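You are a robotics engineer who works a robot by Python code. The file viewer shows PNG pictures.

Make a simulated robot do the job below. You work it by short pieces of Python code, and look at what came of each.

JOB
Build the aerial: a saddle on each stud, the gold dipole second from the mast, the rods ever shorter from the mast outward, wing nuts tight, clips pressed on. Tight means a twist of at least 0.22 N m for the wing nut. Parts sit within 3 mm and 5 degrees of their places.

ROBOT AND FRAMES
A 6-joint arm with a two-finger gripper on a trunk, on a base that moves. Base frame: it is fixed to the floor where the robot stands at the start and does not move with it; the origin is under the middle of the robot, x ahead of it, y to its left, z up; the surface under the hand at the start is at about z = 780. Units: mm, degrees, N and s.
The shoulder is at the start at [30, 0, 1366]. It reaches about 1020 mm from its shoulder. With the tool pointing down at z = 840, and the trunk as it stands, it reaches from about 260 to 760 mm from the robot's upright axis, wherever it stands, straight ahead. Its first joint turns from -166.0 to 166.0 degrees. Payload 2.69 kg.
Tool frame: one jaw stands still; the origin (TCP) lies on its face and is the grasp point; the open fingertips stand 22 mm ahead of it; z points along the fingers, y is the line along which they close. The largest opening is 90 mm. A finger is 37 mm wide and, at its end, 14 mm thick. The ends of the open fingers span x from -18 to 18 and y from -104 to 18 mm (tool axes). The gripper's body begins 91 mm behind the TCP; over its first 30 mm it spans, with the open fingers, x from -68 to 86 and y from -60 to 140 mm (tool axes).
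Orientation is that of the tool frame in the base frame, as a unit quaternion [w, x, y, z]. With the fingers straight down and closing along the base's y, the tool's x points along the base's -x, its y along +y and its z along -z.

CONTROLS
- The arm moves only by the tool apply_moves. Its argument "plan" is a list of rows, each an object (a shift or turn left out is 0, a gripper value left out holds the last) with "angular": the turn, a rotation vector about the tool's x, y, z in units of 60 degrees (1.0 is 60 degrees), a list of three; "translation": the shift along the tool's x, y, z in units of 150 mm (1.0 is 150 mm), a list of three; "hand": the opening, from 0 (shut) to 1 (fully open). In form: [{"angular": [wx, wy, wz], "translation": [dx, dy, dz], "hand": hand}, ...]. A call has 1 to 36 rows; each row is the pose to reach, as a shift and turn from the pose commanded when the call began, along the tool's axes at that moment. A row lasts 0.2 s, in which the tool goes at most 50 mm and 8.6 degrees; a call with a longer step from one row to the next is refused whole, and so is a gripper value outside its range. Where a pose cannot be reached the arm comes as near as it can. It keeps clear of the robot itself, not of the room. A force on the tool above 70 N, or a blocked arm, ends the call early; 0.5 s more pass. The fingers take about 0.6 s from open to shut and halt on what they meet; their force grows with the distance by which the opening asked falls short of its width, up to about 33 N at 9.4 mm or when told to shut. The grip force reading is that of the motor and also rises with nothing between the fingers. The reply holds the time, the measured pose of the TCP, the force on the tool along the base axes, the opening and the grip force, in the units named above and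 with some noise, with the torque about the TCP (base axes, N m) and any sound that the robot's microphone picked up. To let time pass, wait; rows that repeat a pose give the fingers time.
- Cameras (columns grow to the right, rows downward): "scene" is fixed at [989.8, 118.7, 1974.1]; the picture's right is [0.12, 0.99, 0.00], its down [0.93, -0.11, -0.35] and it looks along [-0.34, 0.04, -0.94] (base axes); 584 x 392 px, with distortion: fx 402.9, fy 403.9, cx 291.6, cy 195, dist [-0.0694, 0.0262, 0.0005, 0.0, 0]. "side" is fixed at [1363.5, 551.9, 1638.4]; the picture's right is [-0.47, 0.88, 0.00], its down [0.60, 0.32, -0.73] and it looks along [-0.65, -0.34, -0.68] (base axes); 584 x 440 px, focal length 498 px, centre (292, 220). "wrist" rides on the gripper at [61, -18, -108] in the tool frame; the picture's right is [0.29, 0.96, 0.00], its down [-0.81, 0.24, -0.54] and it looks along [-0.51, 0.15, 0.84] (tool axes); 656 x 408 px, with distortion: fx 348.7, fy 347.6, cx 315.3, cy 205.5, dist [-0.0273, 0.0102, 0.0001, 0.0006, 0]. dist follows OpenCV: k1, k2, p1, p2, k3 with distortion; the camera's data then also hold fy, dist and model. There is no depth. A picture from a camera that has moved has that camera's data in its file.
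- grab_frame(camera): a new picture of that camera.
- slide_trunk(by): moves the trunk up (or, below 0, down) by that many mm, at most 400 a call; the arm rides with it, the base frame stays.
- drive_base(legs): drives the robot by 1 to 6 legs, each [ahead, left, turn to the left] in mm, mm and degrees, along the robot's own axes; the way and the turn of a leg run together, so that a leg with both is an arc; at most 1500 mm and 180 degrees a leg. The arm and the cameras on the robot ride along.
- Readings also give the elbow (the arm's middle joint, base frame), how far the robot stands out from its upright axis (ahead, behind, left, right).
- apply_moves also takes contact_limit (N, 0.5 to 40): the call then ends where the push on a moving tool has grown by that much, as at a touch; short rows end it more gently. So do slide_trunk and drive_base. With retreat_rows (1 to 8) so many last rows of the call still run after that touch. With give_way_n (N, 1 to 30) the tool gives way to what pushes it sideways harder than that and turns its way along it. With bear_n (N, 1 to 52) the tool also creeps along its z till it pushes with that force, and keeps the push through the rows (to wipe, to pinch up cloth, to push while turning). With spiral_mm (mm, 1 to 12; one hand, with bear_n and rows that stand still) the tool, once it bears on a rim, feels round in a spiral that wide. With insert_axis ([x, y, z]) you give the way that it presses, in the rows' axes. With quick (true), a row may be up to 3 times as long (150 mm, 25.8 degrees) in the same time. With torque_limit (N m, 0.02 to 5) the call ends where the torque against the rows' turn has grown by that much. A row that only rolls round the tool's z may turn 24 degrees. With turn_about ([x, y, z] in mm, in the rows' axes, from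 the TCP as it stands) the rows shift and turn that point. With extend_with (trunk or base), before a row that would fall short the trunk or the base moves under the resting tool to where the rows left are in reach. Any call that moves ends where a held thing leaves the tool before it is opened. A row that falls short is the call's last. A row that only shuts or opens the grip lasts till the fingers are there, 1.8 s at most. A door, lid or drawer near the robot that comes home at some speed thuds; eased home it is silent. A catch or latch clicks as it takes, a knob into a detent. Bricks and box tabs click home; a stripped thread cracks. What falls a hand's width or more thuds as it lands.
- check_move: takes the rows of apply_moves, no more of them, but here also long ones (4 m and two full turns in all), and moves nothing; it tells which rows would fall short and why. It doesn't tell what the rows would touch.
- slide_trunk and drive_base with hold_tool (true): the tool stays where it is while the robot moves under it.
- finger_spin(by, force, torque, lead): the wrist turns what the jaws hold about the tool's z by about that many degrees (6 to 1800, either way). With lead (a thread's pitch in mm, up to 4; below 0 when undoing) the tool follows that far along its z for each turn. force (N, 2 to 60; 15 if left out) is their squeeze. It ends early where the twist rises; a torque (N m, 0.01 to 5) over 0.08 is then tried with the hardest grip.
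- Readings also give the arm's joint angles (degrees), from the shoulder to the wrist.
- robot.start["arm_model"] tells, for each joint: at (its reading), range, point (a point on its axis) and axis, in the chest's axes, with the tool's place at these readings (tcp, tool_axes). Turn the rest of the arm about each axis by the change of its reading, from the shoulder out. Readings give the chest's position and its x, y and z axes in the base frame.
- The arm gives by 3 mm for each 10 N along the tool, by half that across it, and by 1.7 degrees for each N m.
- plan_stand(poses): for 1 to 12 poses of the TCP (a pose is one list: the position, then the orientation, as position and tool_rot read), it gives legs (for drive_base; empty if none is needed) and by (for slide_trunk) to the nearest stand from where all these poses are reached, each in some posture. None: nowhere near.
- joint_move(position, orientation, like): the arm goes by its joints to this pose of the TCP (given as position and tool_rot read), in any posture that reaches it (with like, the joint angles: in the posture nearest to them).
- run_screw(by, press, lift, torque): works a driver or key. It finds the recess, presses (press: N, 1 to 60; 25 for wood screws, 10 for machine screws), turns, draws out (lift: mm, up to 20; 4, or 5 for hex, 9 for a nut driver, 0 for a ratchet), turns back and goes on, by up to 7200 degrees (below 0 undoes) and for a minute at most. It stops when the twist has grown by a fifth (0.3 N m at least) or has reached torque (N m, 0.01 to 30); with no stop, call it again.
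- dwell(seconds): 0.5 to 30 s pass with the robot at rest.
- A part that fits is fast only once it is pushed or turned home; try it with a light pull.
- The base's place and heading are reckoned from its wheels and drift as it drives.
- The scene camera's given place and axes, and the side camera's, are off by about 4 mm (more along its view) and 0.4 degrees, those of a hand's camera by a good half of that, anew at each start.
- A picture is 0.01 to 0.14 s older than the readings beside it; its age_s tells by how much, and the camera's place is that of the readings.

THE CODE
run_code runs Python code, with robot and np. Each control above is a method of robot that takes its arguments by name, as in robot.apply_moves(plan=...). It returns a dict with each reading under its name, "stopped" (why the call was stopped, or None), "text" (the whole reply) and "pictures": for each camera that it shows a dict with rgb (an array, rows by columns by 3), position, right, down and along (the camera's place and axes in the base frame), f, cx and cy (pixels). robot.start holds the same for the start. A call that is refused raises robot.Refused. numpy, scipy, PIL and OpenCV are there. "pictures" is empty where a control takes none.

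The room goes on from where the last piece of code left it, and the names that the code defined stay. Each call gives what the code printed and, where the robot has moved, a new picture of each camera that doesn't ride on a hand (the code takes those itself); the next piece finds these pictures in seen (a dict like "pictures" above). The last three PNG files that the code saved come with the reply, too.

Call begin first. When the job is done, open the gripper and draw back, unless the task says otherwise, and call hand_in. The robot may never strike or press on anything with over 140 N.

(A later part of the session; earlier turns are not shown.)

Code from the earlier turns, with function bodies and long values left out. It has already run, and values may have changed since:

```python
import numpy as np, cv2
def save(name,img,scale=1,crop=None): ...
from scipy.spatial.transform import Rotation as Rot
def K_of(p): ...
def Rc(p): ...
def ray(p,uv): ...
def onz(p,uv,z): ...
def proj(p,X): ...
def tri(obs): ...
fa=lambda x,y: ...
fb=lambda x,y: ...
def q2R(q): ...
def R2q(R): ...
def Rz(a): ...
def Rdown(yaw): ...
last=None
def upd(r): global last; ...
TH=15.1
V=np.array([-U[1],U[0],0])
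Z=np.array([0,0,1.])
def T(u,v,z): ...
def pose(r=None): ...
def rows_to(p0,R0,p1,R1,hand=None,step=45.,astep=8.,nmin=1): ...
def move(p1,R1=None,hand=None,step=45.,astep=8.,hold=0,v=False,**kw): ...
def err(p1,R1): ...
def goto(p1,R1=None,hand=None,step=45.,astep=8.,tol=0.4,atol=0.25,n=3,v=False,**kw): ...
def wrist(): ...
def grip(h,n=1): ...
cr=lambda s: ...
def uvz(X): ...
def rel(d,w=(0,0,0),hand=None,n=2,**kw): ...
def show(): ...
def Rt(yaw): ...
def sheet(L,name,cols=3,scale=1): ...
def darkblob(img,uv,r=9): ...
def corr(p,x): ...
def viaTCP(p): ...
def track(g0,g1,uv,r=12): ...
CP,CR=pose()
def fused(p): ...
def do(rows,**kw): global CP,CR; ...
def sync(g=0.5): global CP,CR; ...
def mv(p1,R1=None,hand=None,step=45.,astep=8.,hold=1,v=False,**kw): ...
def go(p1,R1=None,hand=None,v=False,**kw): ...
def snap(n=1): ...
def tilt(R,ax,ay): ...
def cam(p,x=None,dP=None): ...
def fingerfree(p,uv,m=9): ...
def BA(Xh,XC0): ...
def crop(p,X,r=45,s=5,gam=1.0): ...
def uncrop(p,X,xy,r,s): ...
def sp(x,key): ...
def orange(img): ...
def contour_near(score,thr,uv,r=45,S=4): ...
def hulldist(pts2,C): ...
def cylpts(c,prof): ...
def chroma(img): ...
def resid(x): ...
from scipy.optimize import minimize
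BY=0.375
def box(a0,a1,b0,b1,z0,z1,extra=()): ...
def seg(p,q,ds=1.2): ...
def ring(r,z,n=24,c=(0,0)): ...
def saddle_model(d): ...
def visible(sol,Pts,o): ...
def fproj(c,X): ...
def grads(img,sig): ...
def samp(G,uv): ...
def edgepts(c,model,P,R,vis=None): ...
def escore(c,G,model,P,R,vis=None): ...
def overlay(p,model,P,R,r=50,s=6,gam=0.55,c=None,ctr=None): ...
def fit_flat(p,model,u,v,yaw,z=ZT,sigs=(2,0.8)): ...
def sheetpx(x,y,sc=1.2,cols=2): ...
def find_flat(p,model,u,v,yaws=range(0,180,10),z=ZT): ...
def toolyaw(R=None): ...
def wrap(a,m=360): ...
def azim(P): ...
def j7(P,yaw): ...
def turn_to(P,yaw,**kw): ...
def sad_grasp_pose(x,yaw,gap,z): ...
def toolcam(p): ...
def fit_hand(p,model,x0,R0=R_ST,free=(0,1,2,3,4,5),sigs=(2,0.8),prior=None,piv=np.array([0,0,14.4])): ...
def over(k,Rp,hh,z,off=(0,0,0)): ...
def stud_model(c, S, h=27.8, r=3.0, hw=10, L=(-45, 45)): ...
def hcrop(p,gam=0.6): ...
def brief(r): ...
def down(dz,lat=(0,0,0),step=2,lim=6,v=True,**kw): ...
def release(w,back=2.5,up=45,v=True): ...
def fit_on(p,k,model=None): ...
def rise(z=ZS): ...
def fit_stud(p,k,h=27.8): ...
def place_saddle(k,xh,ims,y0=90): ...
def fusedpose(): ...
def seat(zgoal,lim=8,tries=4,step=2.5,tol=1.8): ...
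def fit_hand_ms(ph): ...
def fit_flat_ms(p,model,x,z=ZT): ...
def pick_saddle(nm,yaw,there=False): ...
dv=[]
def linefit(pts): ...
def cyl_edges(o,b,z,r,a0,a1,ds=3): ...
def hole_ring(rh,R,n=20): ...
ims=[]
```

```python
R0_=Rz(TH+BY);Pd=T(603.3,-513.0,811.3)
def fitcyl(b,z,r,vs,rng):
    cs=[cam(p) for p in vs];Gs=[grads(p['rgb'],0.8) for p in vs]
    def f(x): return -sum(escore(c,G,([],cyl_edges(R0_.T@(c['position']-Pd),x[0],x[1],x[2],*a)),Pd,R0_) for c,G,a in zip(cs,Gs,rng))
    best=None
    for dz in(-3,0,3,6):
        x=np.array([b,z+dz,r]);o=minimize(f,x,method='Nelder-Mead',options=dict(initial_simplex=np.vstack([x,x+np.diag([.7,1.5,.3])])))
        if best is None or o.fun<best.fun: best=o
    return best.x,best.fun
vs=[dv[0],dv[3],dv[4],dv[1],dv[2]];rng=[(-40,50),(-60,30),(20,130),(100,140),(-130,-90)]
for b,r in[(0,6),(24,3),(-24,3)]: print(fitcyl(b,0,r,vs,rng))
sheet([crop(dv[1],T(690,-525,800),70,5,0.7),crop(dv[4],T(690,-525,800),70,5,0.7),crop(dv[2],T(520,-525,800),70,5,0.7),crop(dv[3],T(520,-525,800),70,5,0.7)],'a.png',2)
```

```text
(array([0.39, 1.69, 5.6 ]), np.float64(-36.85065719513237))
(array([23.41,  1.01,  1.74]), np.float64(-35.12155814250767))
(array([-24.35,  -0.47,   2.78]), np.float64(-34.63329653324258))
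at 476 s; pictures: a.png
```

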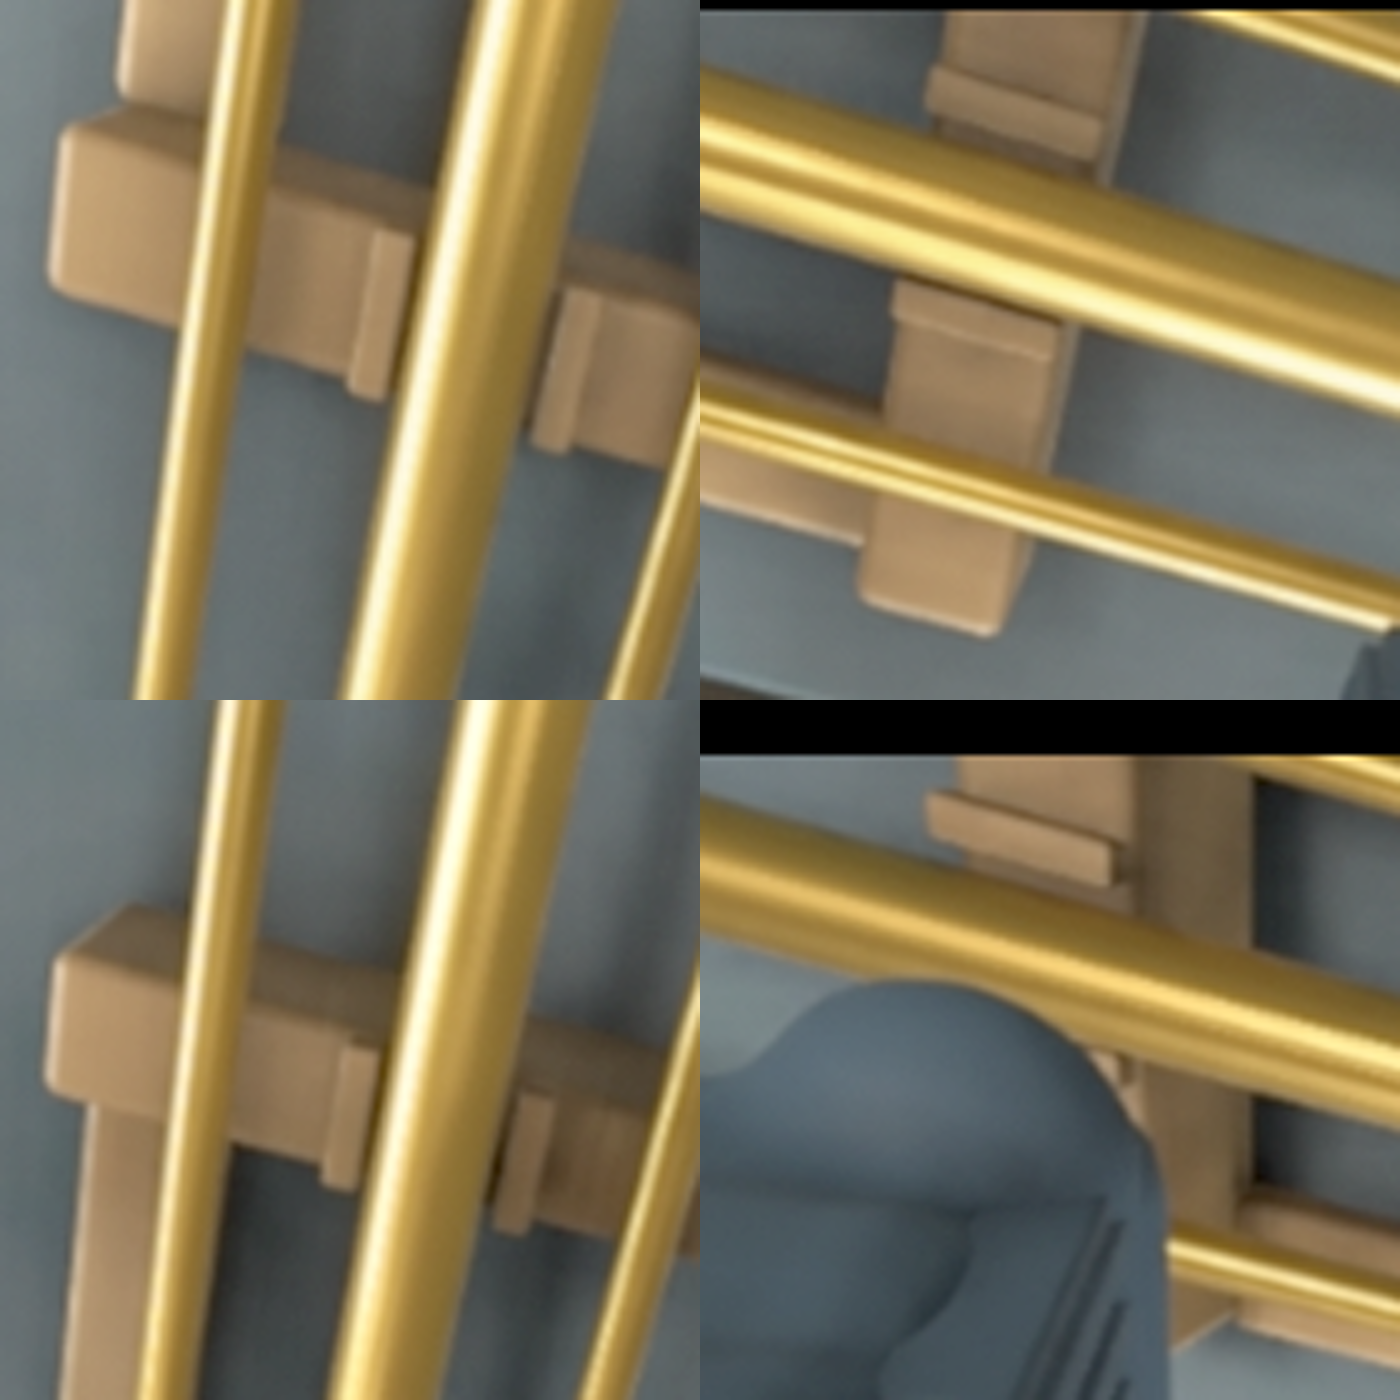

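```python
RH=3.45
def hole_curve(rh,R,sgn,n=28):
    a=np.linspace(0,2*np.pi,n,endpoint=False); x=rh*np.cos(a);y=rh*np.sin(a); z=sgn*np.sqrt(R*R-y*y)
    t=np.c_[-y,x,-y*x/z]; t/=np.linalg.norm(t,axis=1)[:,None]; return np.c_[x,y,z,t]
def rod_model(o,a0,a1,dip=False,wr=None,rh=None):
    rh=rh or RH
    top=hole_curve(rh,6,1); bot=hole_curve(rh,6,-1)
    d=o-bot[:,:3]; q=bot[:,:2]+d[:,:2]*((5.4-bot[:,2])/d[:,2])[:,None]
    E=[cyl_edges(o,0,0,6,a0,a1,2),top,top,bot[np.linalg.norm(q,axis=1)<rh-0.3]]
    if dip: E+=[cyl_edges(o,s*24,0,3,*(wr or (a0,a1)),3) for s in(1,-1)]
    return [],np.vstack(E)
def fit_rod(c,img,P0,R0,a0,a1,dip=False,wr=None,free=(0,1,2,3,5),prior=(3,3,1,6,2,3),starts=((0,0),),sigs=(1.5,0.7)):
    """x: shift and turn in the rod's own axes (a along, b across, z up)"""
    def PR(x): return P0+R0@x[:3],R0@Rot.from_rotvec(x[3:],degrees=True).as_matrix()
    free=list(free);prior=np.array(prior,float);best=None
    Gs=[grads(img,s) for s in sigs]
    for st in starts:
        x=np.zeros(6);x[:2]=st
        for sig,G in zip(sigs,Gs):
            P,R=PR(x); m=rod_model(R.T@(c['position']-P),a0,a1,dip,wr); vis=np.ones(len(m[1]),bool)
            def f(y):
                xx=x.copy();xx[free]=y; P,R=PR(xx)
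                # silhouette lines do not turn with the roll
                m2=rod_model(R.T@(c['position']-P),a0,a1,dip,wr)
                return -escore(c,G,m2,P,R,np.ones(len(m2[1]),bool))+0.02*((xx/prior)**2).sum()
            s0=np.diag(np.array([1,1,1,4,2,1.])[free])*sig*0.5
            o=minimize(f,x[free],method='Nelder-Mead',options=dict(initial_simplex=np.vstack([x[free],x[free]+s0]),xatol=0.02,fatol=1e-4,maxfev=800)); x[free]=o.x
        if best is None or o.fun<best[1]: best=(x.copy(),o.fun)
    x=best[0];P,R=PR(x)
    return x,-best[1],P,R,rod_model(R.T@(c['position']-P),a0,a1,dip,wr)
ST5=((0,0),(2,0),(-2,0),(0,2),(0,-2))
OFF=34.
Rg=Rt(BY)
Pd=T(603.3,-513.0,811.5)
go(Pd+Rg@np.array([-OFF,31,0])+Z*50,Rg,hand=68/90)
p=snap(3);c=cam(p)
x,sc,P,R,m=fit_rod(c,p['rgb'],Pd,R0_,-22,40,True,(-22,20),free=(0,1,3,5),starts=ST5);print(x,sc,uvz(P))
save('a.png',overlay(p,m,P,R,90,6,0.8,ctr=P));save('b.png',p['rgb'],2)
```

```text
[ 0.4   0.21  0.    0.17  0.   -0.49] 7.028676298461239 [ 603.69 -512.78  811.5 ]
at 478 s; pictures: scene, side, a.png, b.png
```

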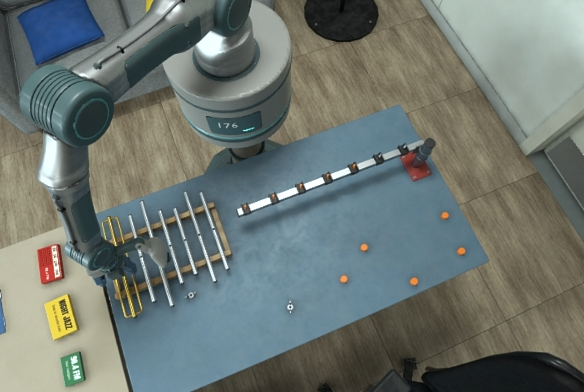

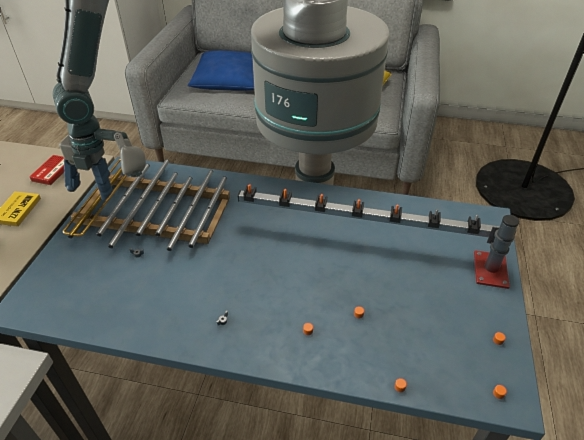

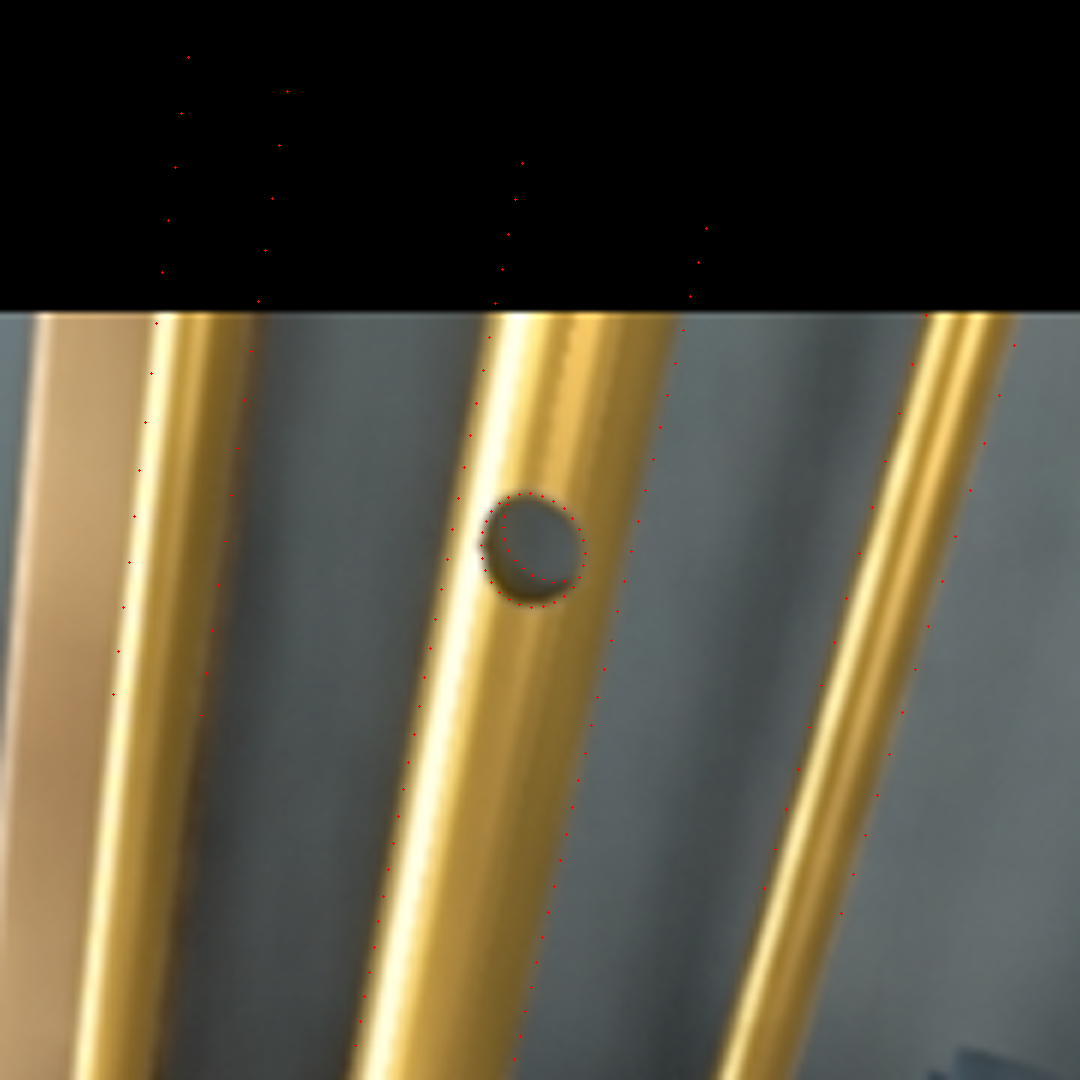

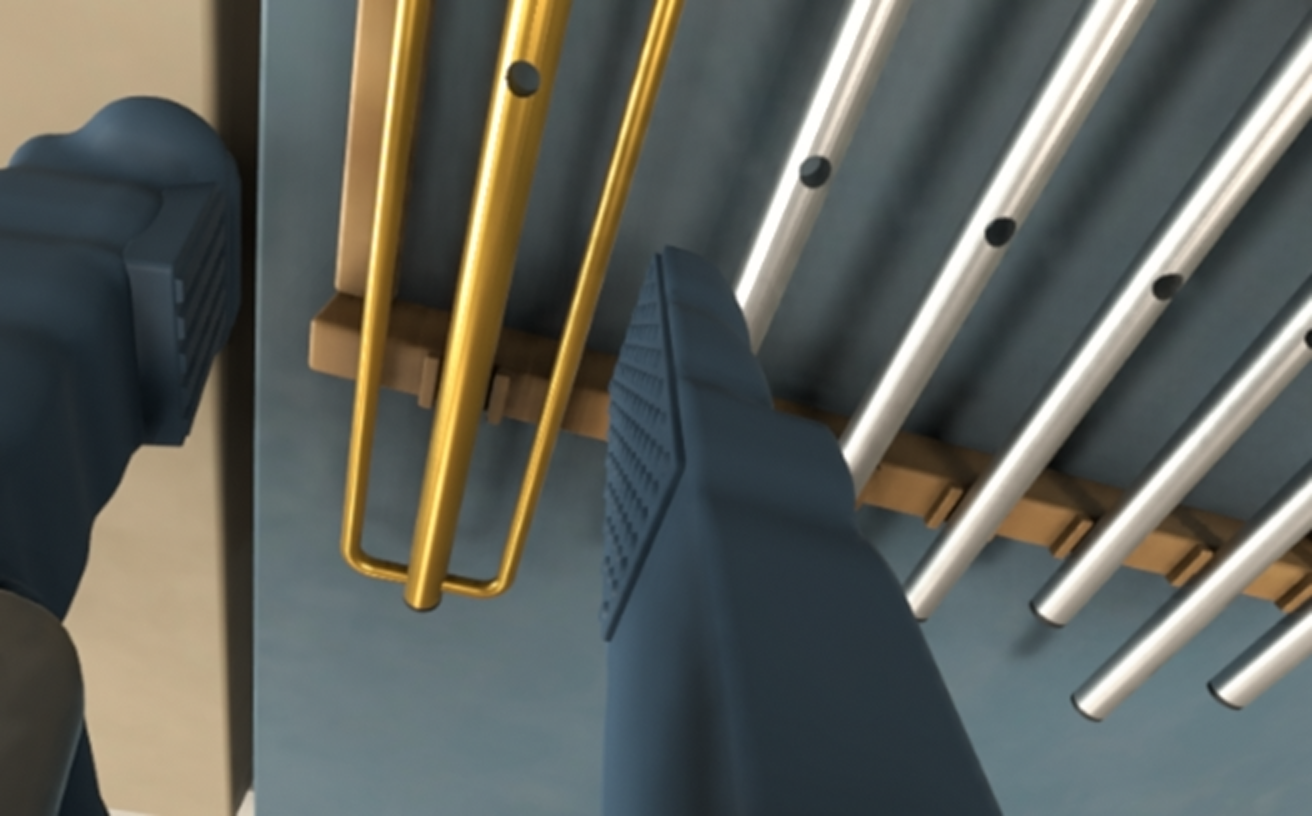

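```python
RH=3.55
Pd=P.copy(); yawd=BY+x[5]*0.7; Rg=Rt(yawd)
gp=lambda gap,z: (Pd+Rg@np.array([-OFF,27+gap,0]))*[1,1,0]+[0,0,z]
go(gp(4,842),Rg,step=15)
r=mv(gp(4,813),Rg,step=5,contact_limit=4,v=True)
p=snap(3);c=cam(p)
x,sc,P,R,m=fit_rod(c,p['rgb'],Pd,Rz(TH+yawd),-12,14,True,(-12,10),free=(0,1,3,5),starts=ST5);print(x,sc,uvz(P),'in tool',p['R'].T@(P-p['P']))
save('a.png',overlay(p,m,P,R,120,4,0.8,ctr=P));save('b.png',p['rgb'],2)
```

```text
t=481.2 uvz=(637.9,-484.4,813.3) Fuvz=(-0.4,-0.2,0.6) M=[0.0, -0.02, 0.03] w=68.5 g=0.1
[-0.64 -0.24  0.   -1.13  0.   -0.09] 7.331226222895271 [ 603.06 -513.02  811.5 ] in tool [ 34.41 -29.77   2.35]
at 482 s; pictures: scene, side, a.png, b.png
```

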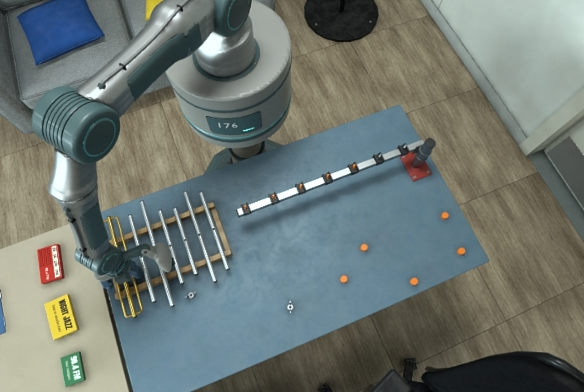

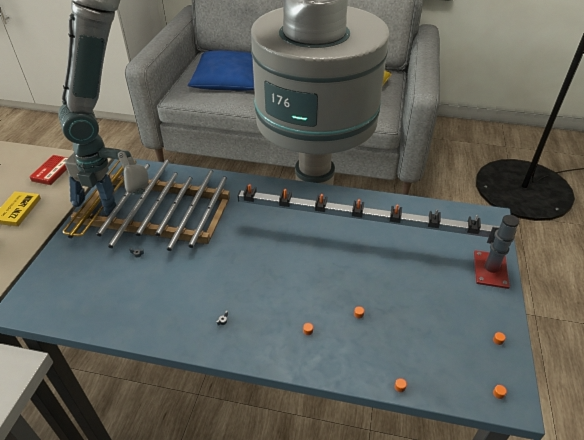

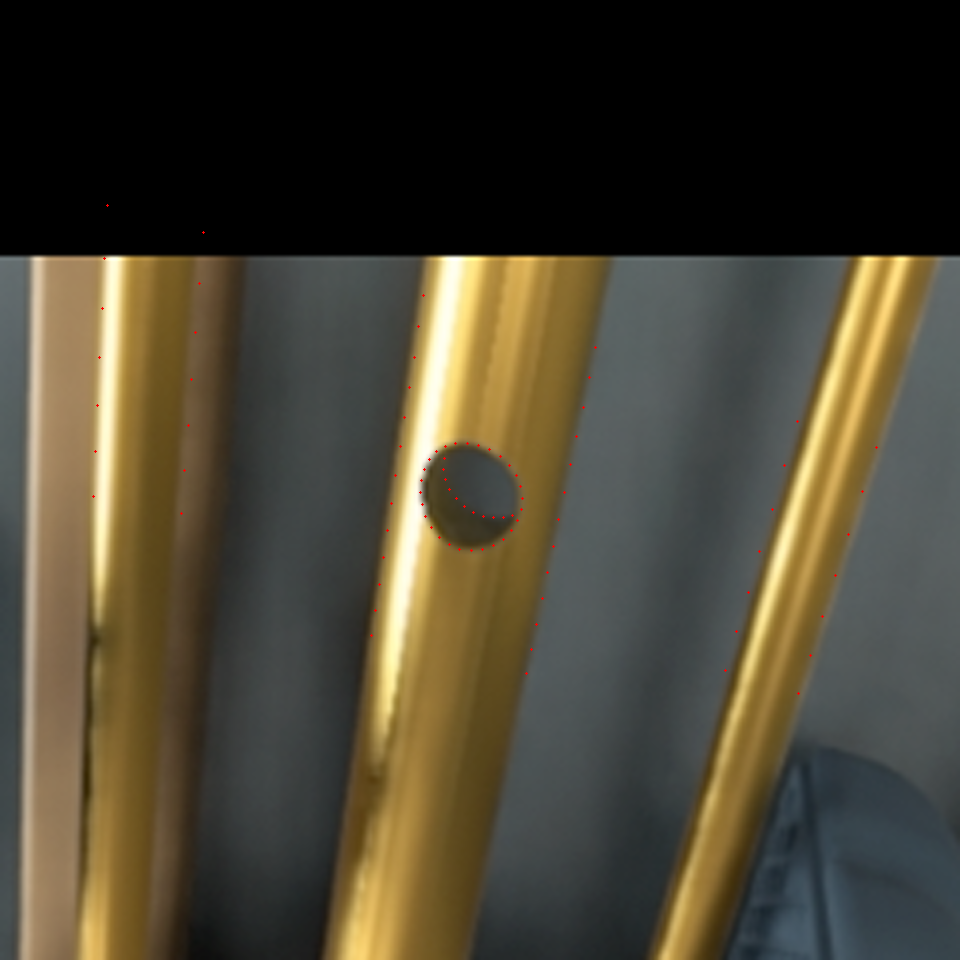

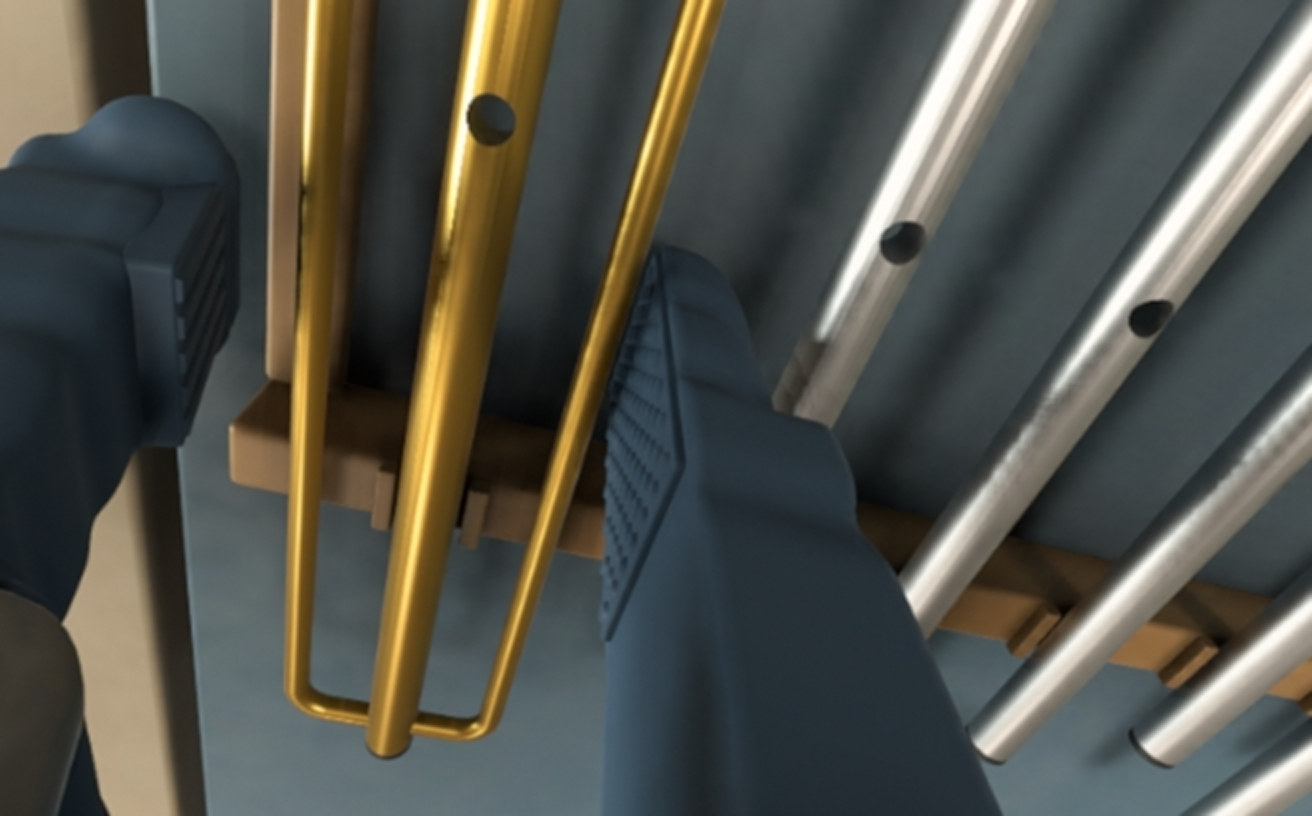

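```python
mv(CP+CR@np.array([0,-2.7,0]),step=1.5)
for w in (59,55,43): r=grip(w/90);print(brief(r))
r=mv(CP+Z*25,step=4,contact_limit=6,v=True)
R_RT=np.diag([-1.,1,-1])  # rod frame in the tool: a=-x, b=+y, z up
ph=snap(3);print(brief(last))
xh,sc,Ph,Rh,m=fit_rod(toolcam(ph),ph['rgb'],np.array([34.4,-26.6,2.3]),R_RT,-12,14,True,(-12,10),free=(0,1,2,3,4,5),starts=ST5);print(xh,sc,Ph)
save('a.png',overlay(ph,m,Ph,Rh,120,4,0.8,c=toolcam(ph),ctr=Ph));save('b.png',ph['rgb'],2)
```

```text
t=482.9 uvz=(639.1,-485.5,812.8) Fuvz=(-0.3,-0.1,-0.0) M=[-0.01, -0.1, 0.03] w=59.2 g=0.2
t=483.6 uvz=(639.2,-485.1,813.0) Fuvz=(0.1,-0.0,0.0) M=[0.01, 0.0, 0.01] w=54.7 g=0.0
t=484.2 uvz=(638.9,-486.0,813.1) Fuvz=(-0.0,-0.1,-0.1) M=[0.05, -0.03, 0.07] w=51.5 g=27.5
t=486.1 uvz=(638.4,-486.3,839.2) Fuvz=(-0.5,0.2,-1.3) M=[0.03, -0.03, 0.0] w=51.5 g=27.6
t=486.6 uvz=(638.3,-486.1,838.9) Fuvz=(0.2,0.0,-1.4) M=[0.03, -0.06, -0.03] w=51.5 g=27.6
[-0.74  0.87  0.28 -0.62  0.51  0.17] 7.527367917741128 [ 35.14 -25.73   2.02]
at 487 s; pictures: scene, side, a.png, b.png
```

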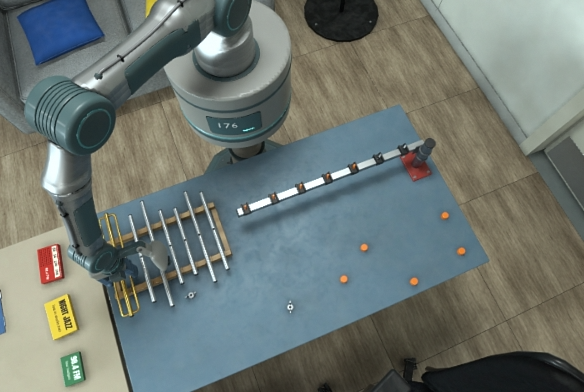

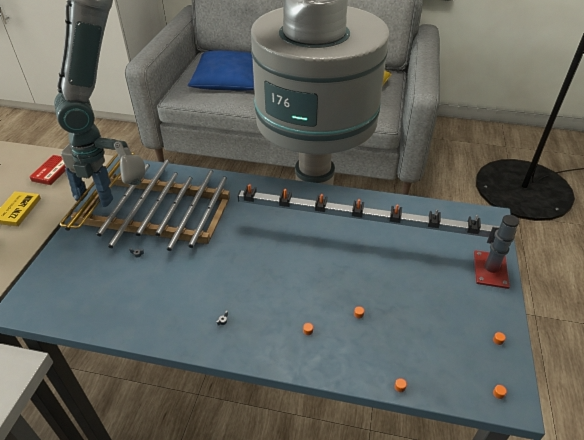

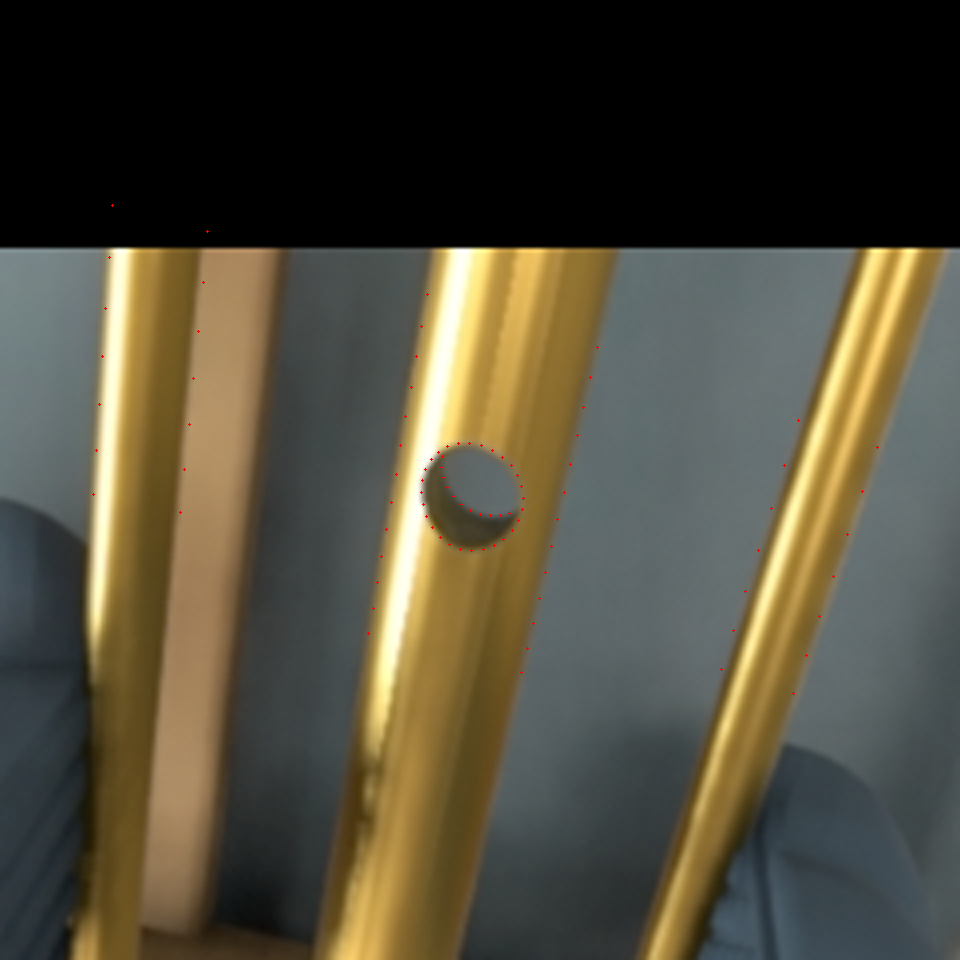

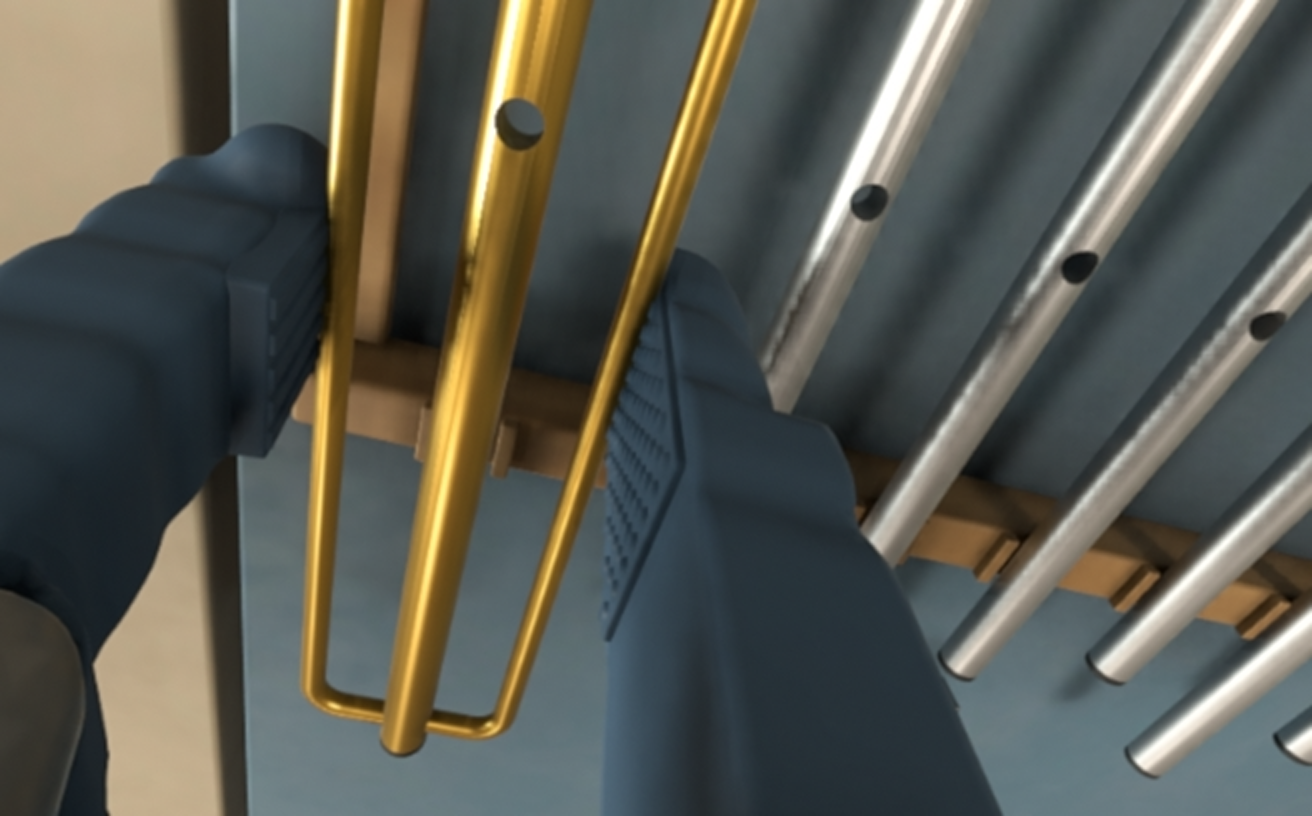

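```python
STUD=[T(599.31-0.555*(k-2)-0.3,54.35+85.0*(k-2)+0.3,880.8+0.2*(k-2)) for k in range(7)]
HS=28.8
def rod_pose(k,Ph,Rh,h,level=1.0):
    """tool pose that puts the rod's middle h above the boom's top, over stud k"""
    w=Rot.from_matrix(R_RT.T@Rh).as_rotvec()*[level,level,1]
    R=Rz(TH+BY)@(R_RT@Rot.from_rotvec(w).as_matrix()).T
    return STUD[k]+Z*h-R@Ph,R
k=5
Pp,Rp=rod_pose(k,Ph,Rh,HS+6+5,0.5)
mv(CP*[1,1,0]+[0,0,965],step=25)
mv(T(720,-400,965),step=35,hold=0);mv(T(720,Pp@V,965),step=35)
go(Pp*[1,1,0]+[0,0,965],Rp,step=30)
go(Pp,Rp,step=10,v=True)
ph2=snap(3)
xh,sc,Ph2,Rh2,m=fit_rod(toolcam(ph2),ph2['rgb'],Ph,Rh,-12,14,True,(-12,10),free=(0,1,3,5));print(xh,sc,Ph2)
def tip_model(): return [],np.vstack([ring(1.7,HS,16),ring(3,HS-1.5,24)])
a=overlay(ph2,m,Ph2,Rh2,60,7,0.7,c=toolcam(ph2),ctr=Ph2)
b=overlay(ph2,tip_model(),STUD[k],Rz(TH),60,7,0.7,ctr=ph2['P']+ph2['R']@Ph2)
sheet([a,b],'a.png',2);save('b.png',ph2['rgb'],2)
```

```text
t=498.5 uvz=(631.5,334.8,922.8) Fuvz=(-0.7,0.2,-1.2) M=[0.05, -0.06, 0.02] w=51.5 g=27.5
[ 0.07  0.07  0.    0.61  0.   -0.27] 7.3950231627628416 [ 35.07 -25.66   2.03]
at 499 s; pictures: scene, side, a.png, b.png
```

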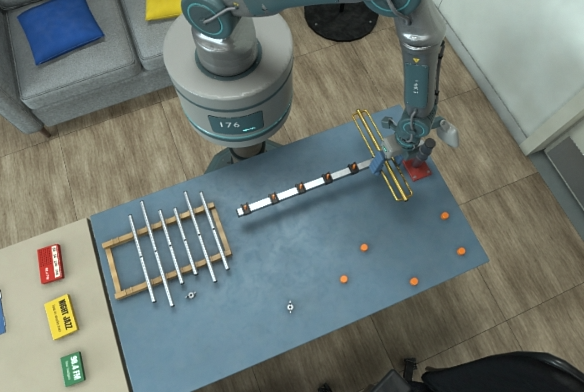

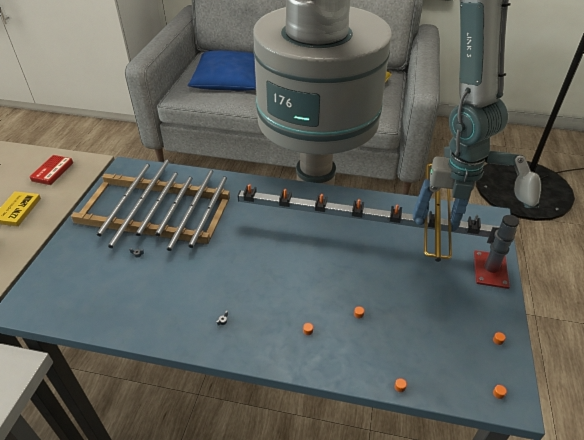

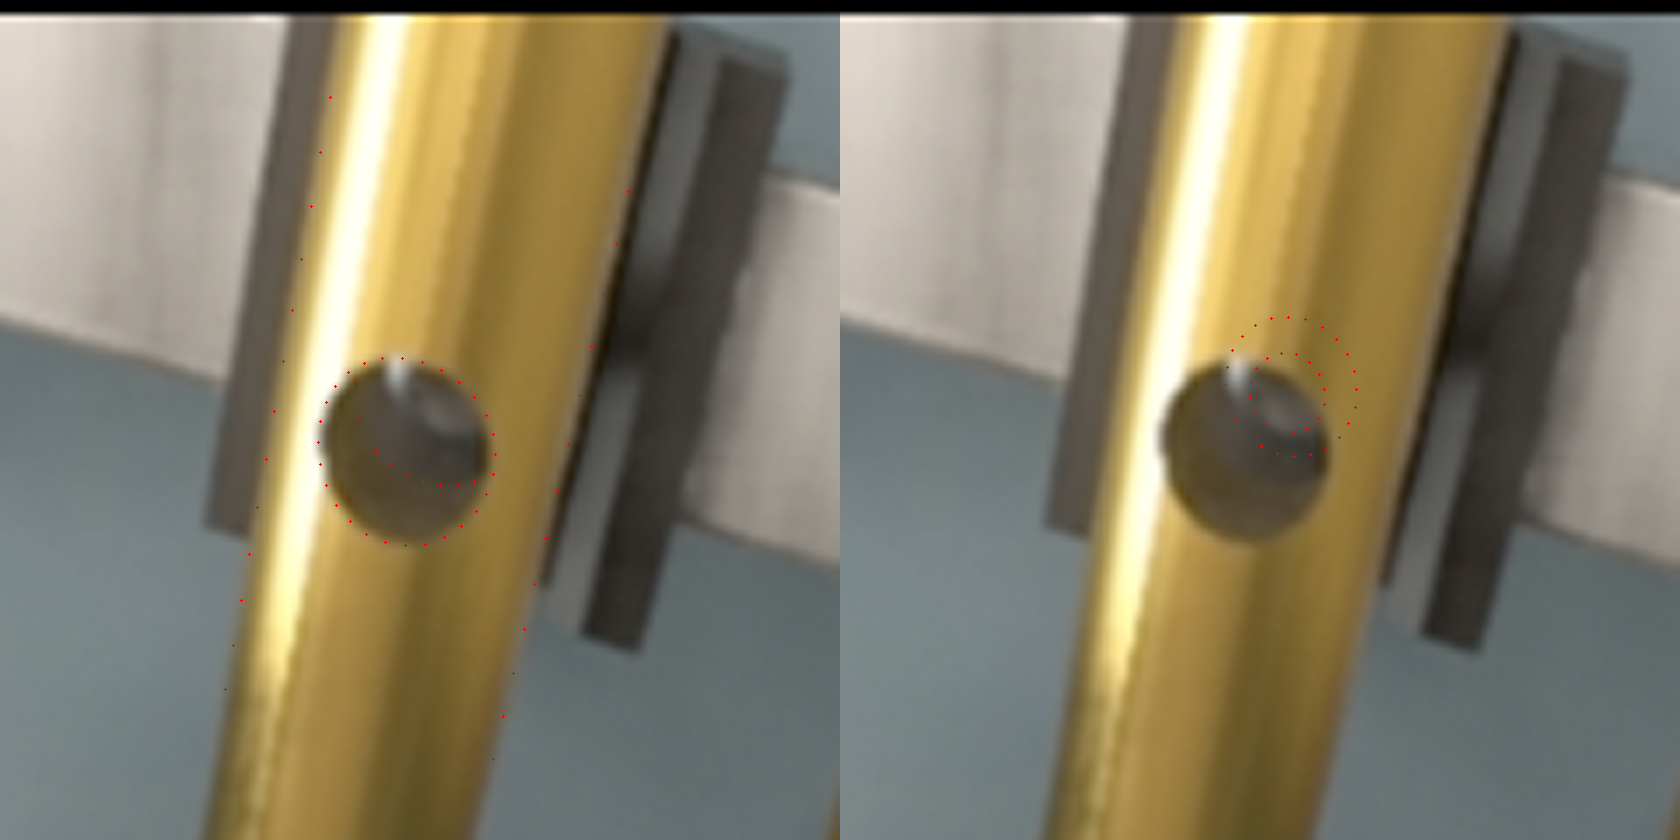

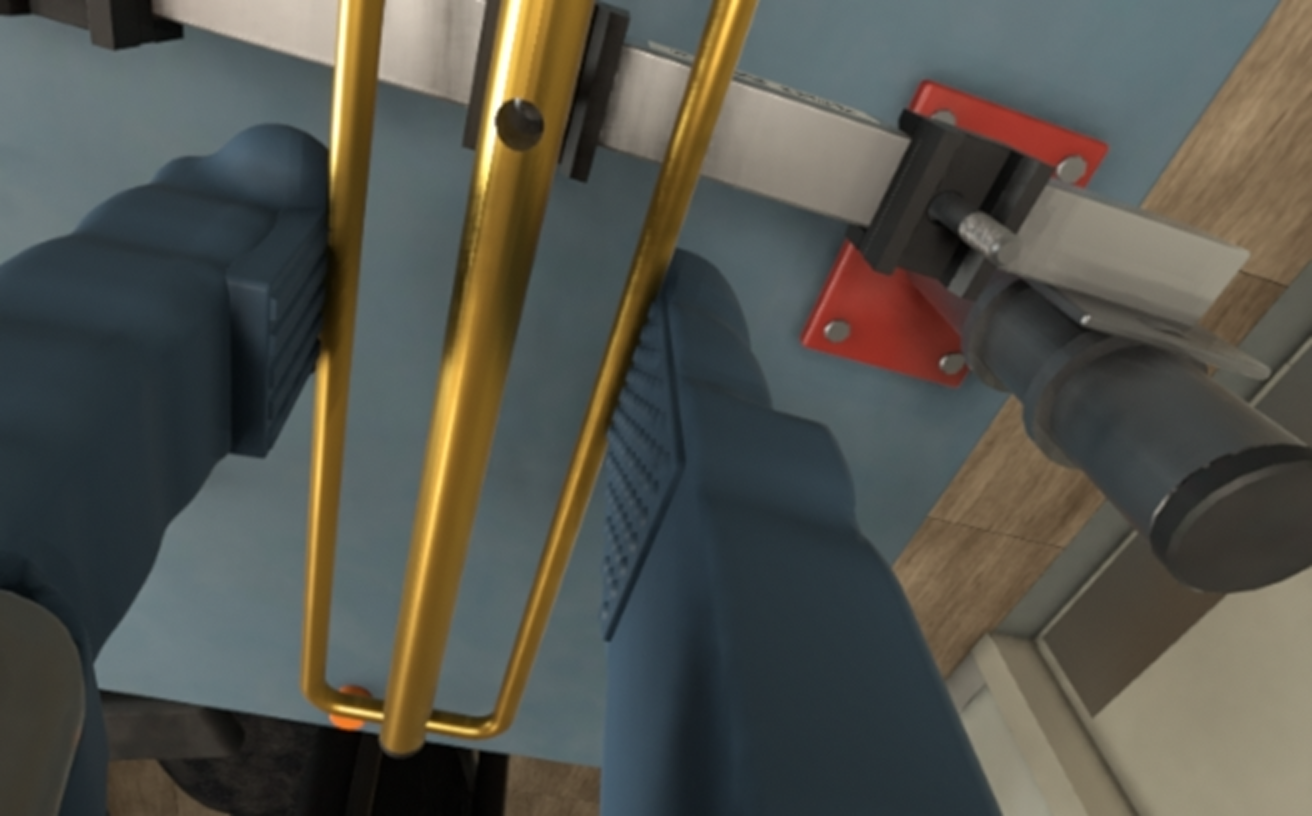

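```python
print(uvz(ph2['P']-Pp),uvz(CP-Pp))
F0=np.array(last['mean force'])
zg=rod_pose(k,Ph,Rh,10.4)[0][2];print(zg)
r=down(CP[2]-zg+3,step=2,lim=5)
p=snap(2);print(brief(last),uvz(p['P']))
save('b.png',p['rgb'],2)
```

```text
[-0.45 -0.13 -0.63] [-0.28 -0.12 -0.28]
894.4141878692094
t=501.6 uvz=(633.7,334.5,905.7) Fuvz=(-0.6,0.1,-0.5) M=[0.04, -0.03, -0.02] w=51.5 g=27.2 STOP:stopped in row 11: the force on the tool changed by as much as was ask
t=502.1 uvz=(633.7,334.5,905.7) Fuvz=(0.1,0.1,-1.3) M=[0.05, -0.03, 0.01] w=51.5 g=27.9 [632.79 334.92 905.91]
at 502 s; pictures: scene, side, b.png
```

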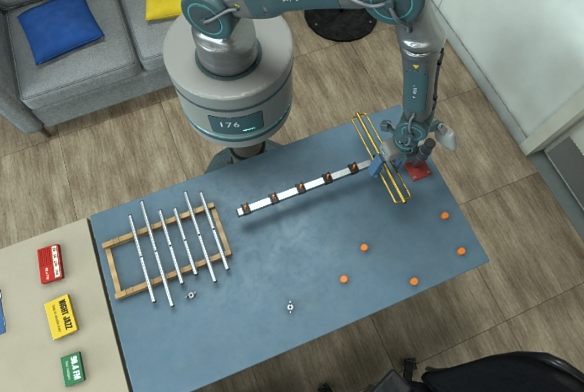

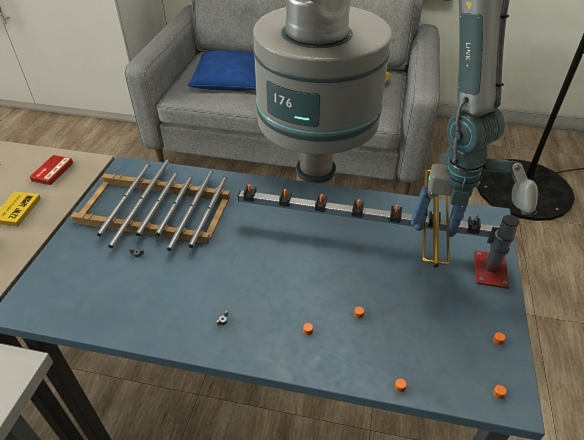

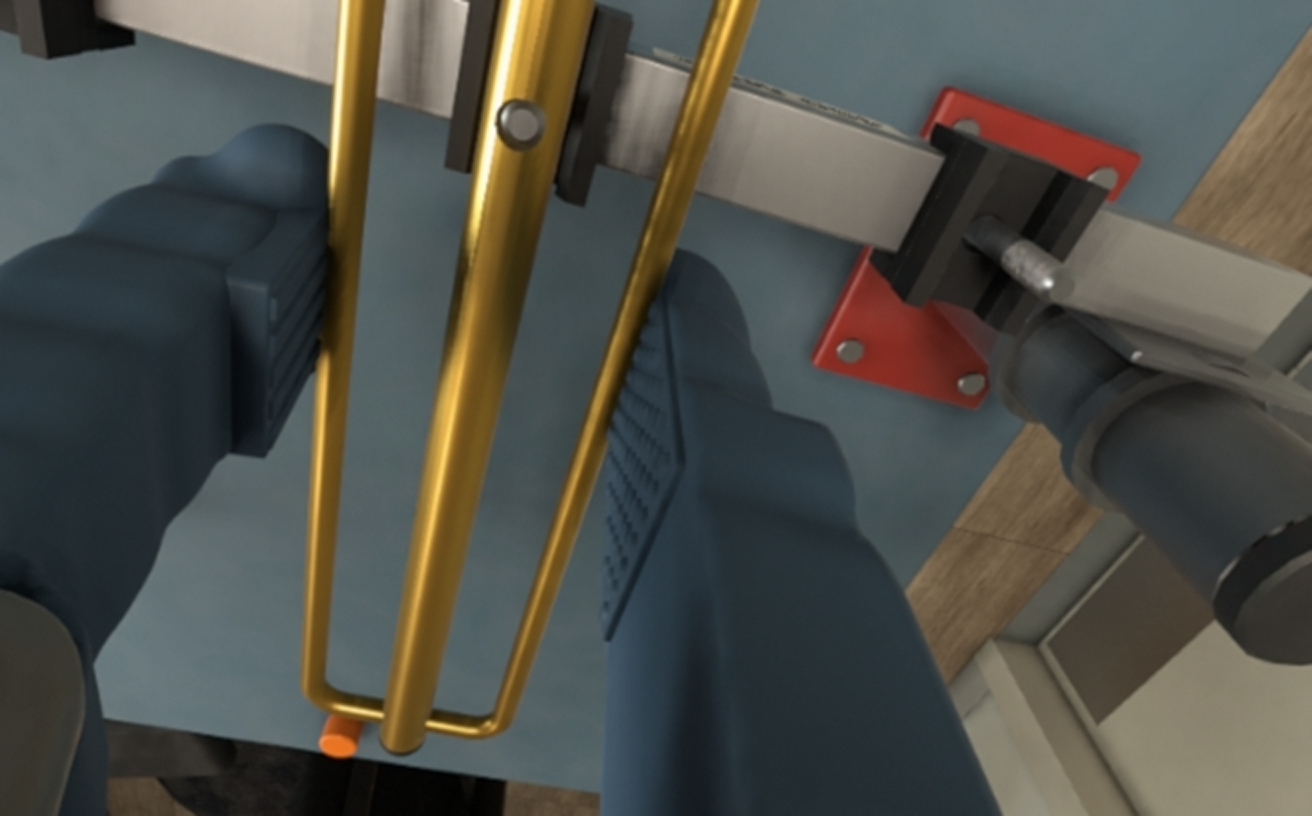

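```python
ok=seat(zg,lim=6,step=2,tol=1.3)
p=snap(2);print(ok,brief(last),uvz(p['P']))
xh,sc,Ph2,Rh2,m=fit_rod(toolcam(p),p['rgb'],Ph,Rh,-12,14,True,(-12,10),free=(0,1,2,5));print(xh,sc,Ph2)
save('b.png',p['rgb'],2)
```

```text
t=503.2 uvz=(633.8,334.3,905.5) Fuvz=(-0.2,-0.5,-1.4) M=[0.08, -0.03, -0.02] w=51.5 g=26.8 STOP:stopped in row 3: the force on the tool changed by as much as was aske
t=506.1 uvz=(632.6,336.3,893.3) Fuvz=(-0.9,0.6,-1.4) M=[0.05, -0.04, -0.06] w=51.5 g=27.2 STOP:stopped in row 9: the force on the tool changed by as much as was aske
True t=507.1 uvz=(632.5,336.2,893.4) Fuvz=(-0.2,0.2,-0.9) M=[0.05, -0.01, 0.01] w=51.5 g=27.7 [632.55 335.69 893.08]
[ 0.04  0.1   0.52  0.    0.   -0.15] 6.307384599808029 [ 35.09 -25.62   1.51]
at 507 s; pictures: scene, side, b.png
```

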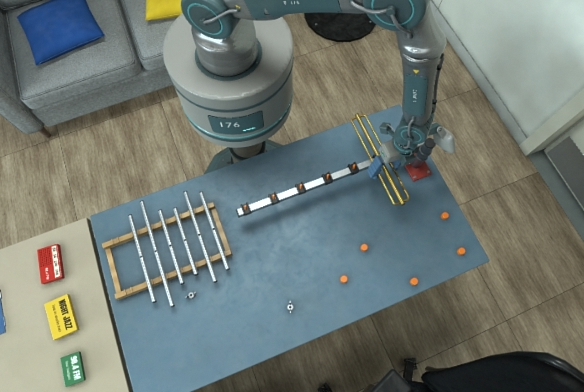

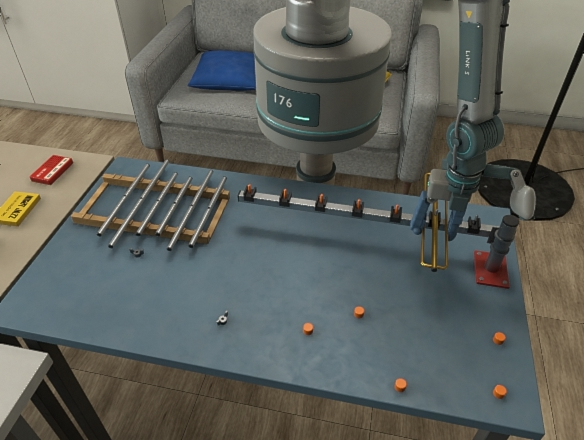

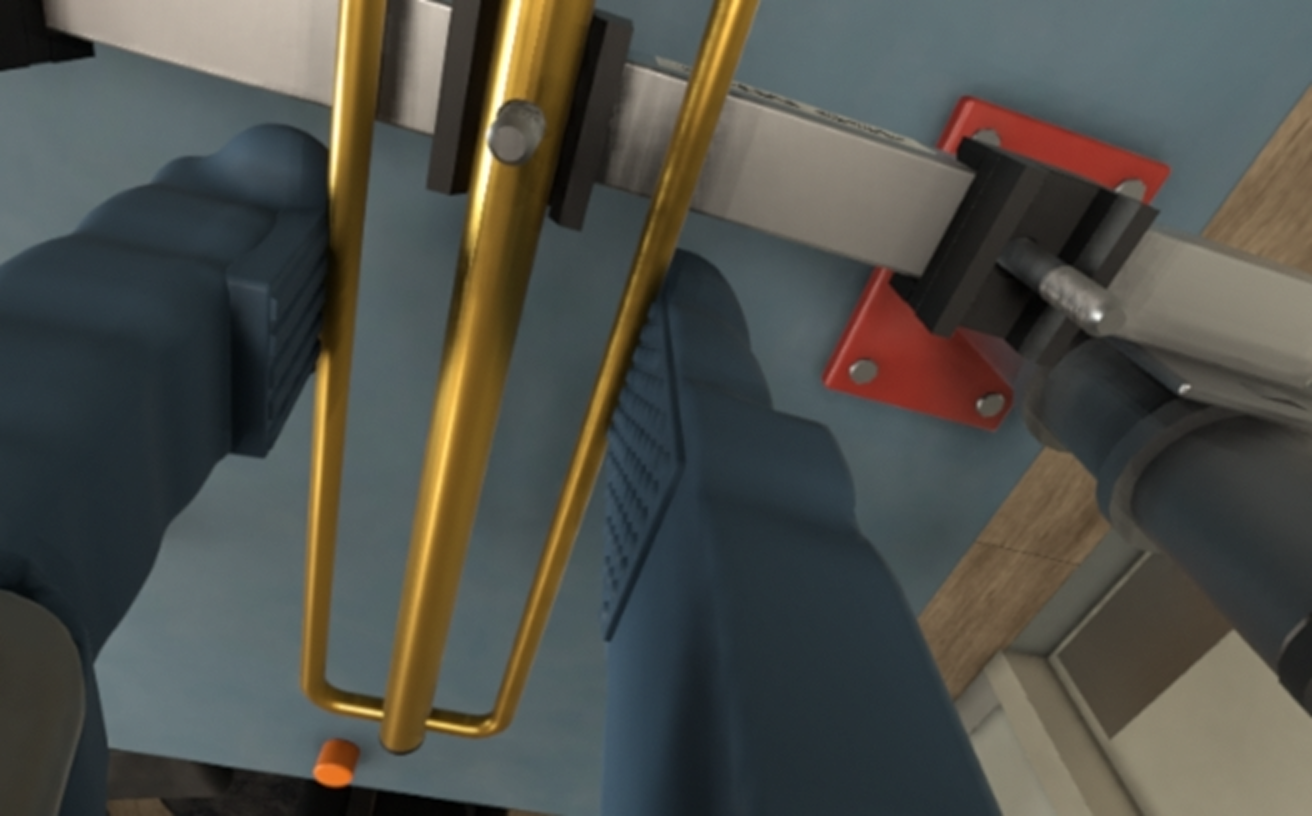

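```python
r=down(1.0,step=1,lim=8); r=upd(robot.dwell(seconds=0.5)); print(brief(r),uvz(fusedpose()[0]))
release(63,back=3,up=50)
p=snap(2);c=cam(p)
x,sc,P,R,m=fit_rod(c,p['rgb'],STUD[k]+Z*10.4,R0_,-12,40,True,(-12,20),free=(0,1,2,5),starts=ST5);print(x,sc)
save('b.png',p['rgb'],2)
```

```text
t=507.7 uvz=(632.5,336.4,893.2) Fuvz=(0.1,-0.8,0.1) M=[-0.01, 0.0, 0.02] w=51.5 g=27.3
t=508.2 uvz=(632.5,336.4,893.1) Fuvz=(0.3,-0.6,0.4) M=[-0.02, -0.02, 0.0] w=51.5 g=27.3 [632.53 335.81 892.83]
t=512.5 uvz=(633.1,338.0,942.8) Fuvz=(-0.2,-1.0,1.0) M=[0.0, 0.0, 0.0] w=63.2 g=0.0
[ 0.93  0.06  0.04  0.    0.   -0.8 ] 7.000513100801839
at 513 s; pictures: scene, side, b.png
```

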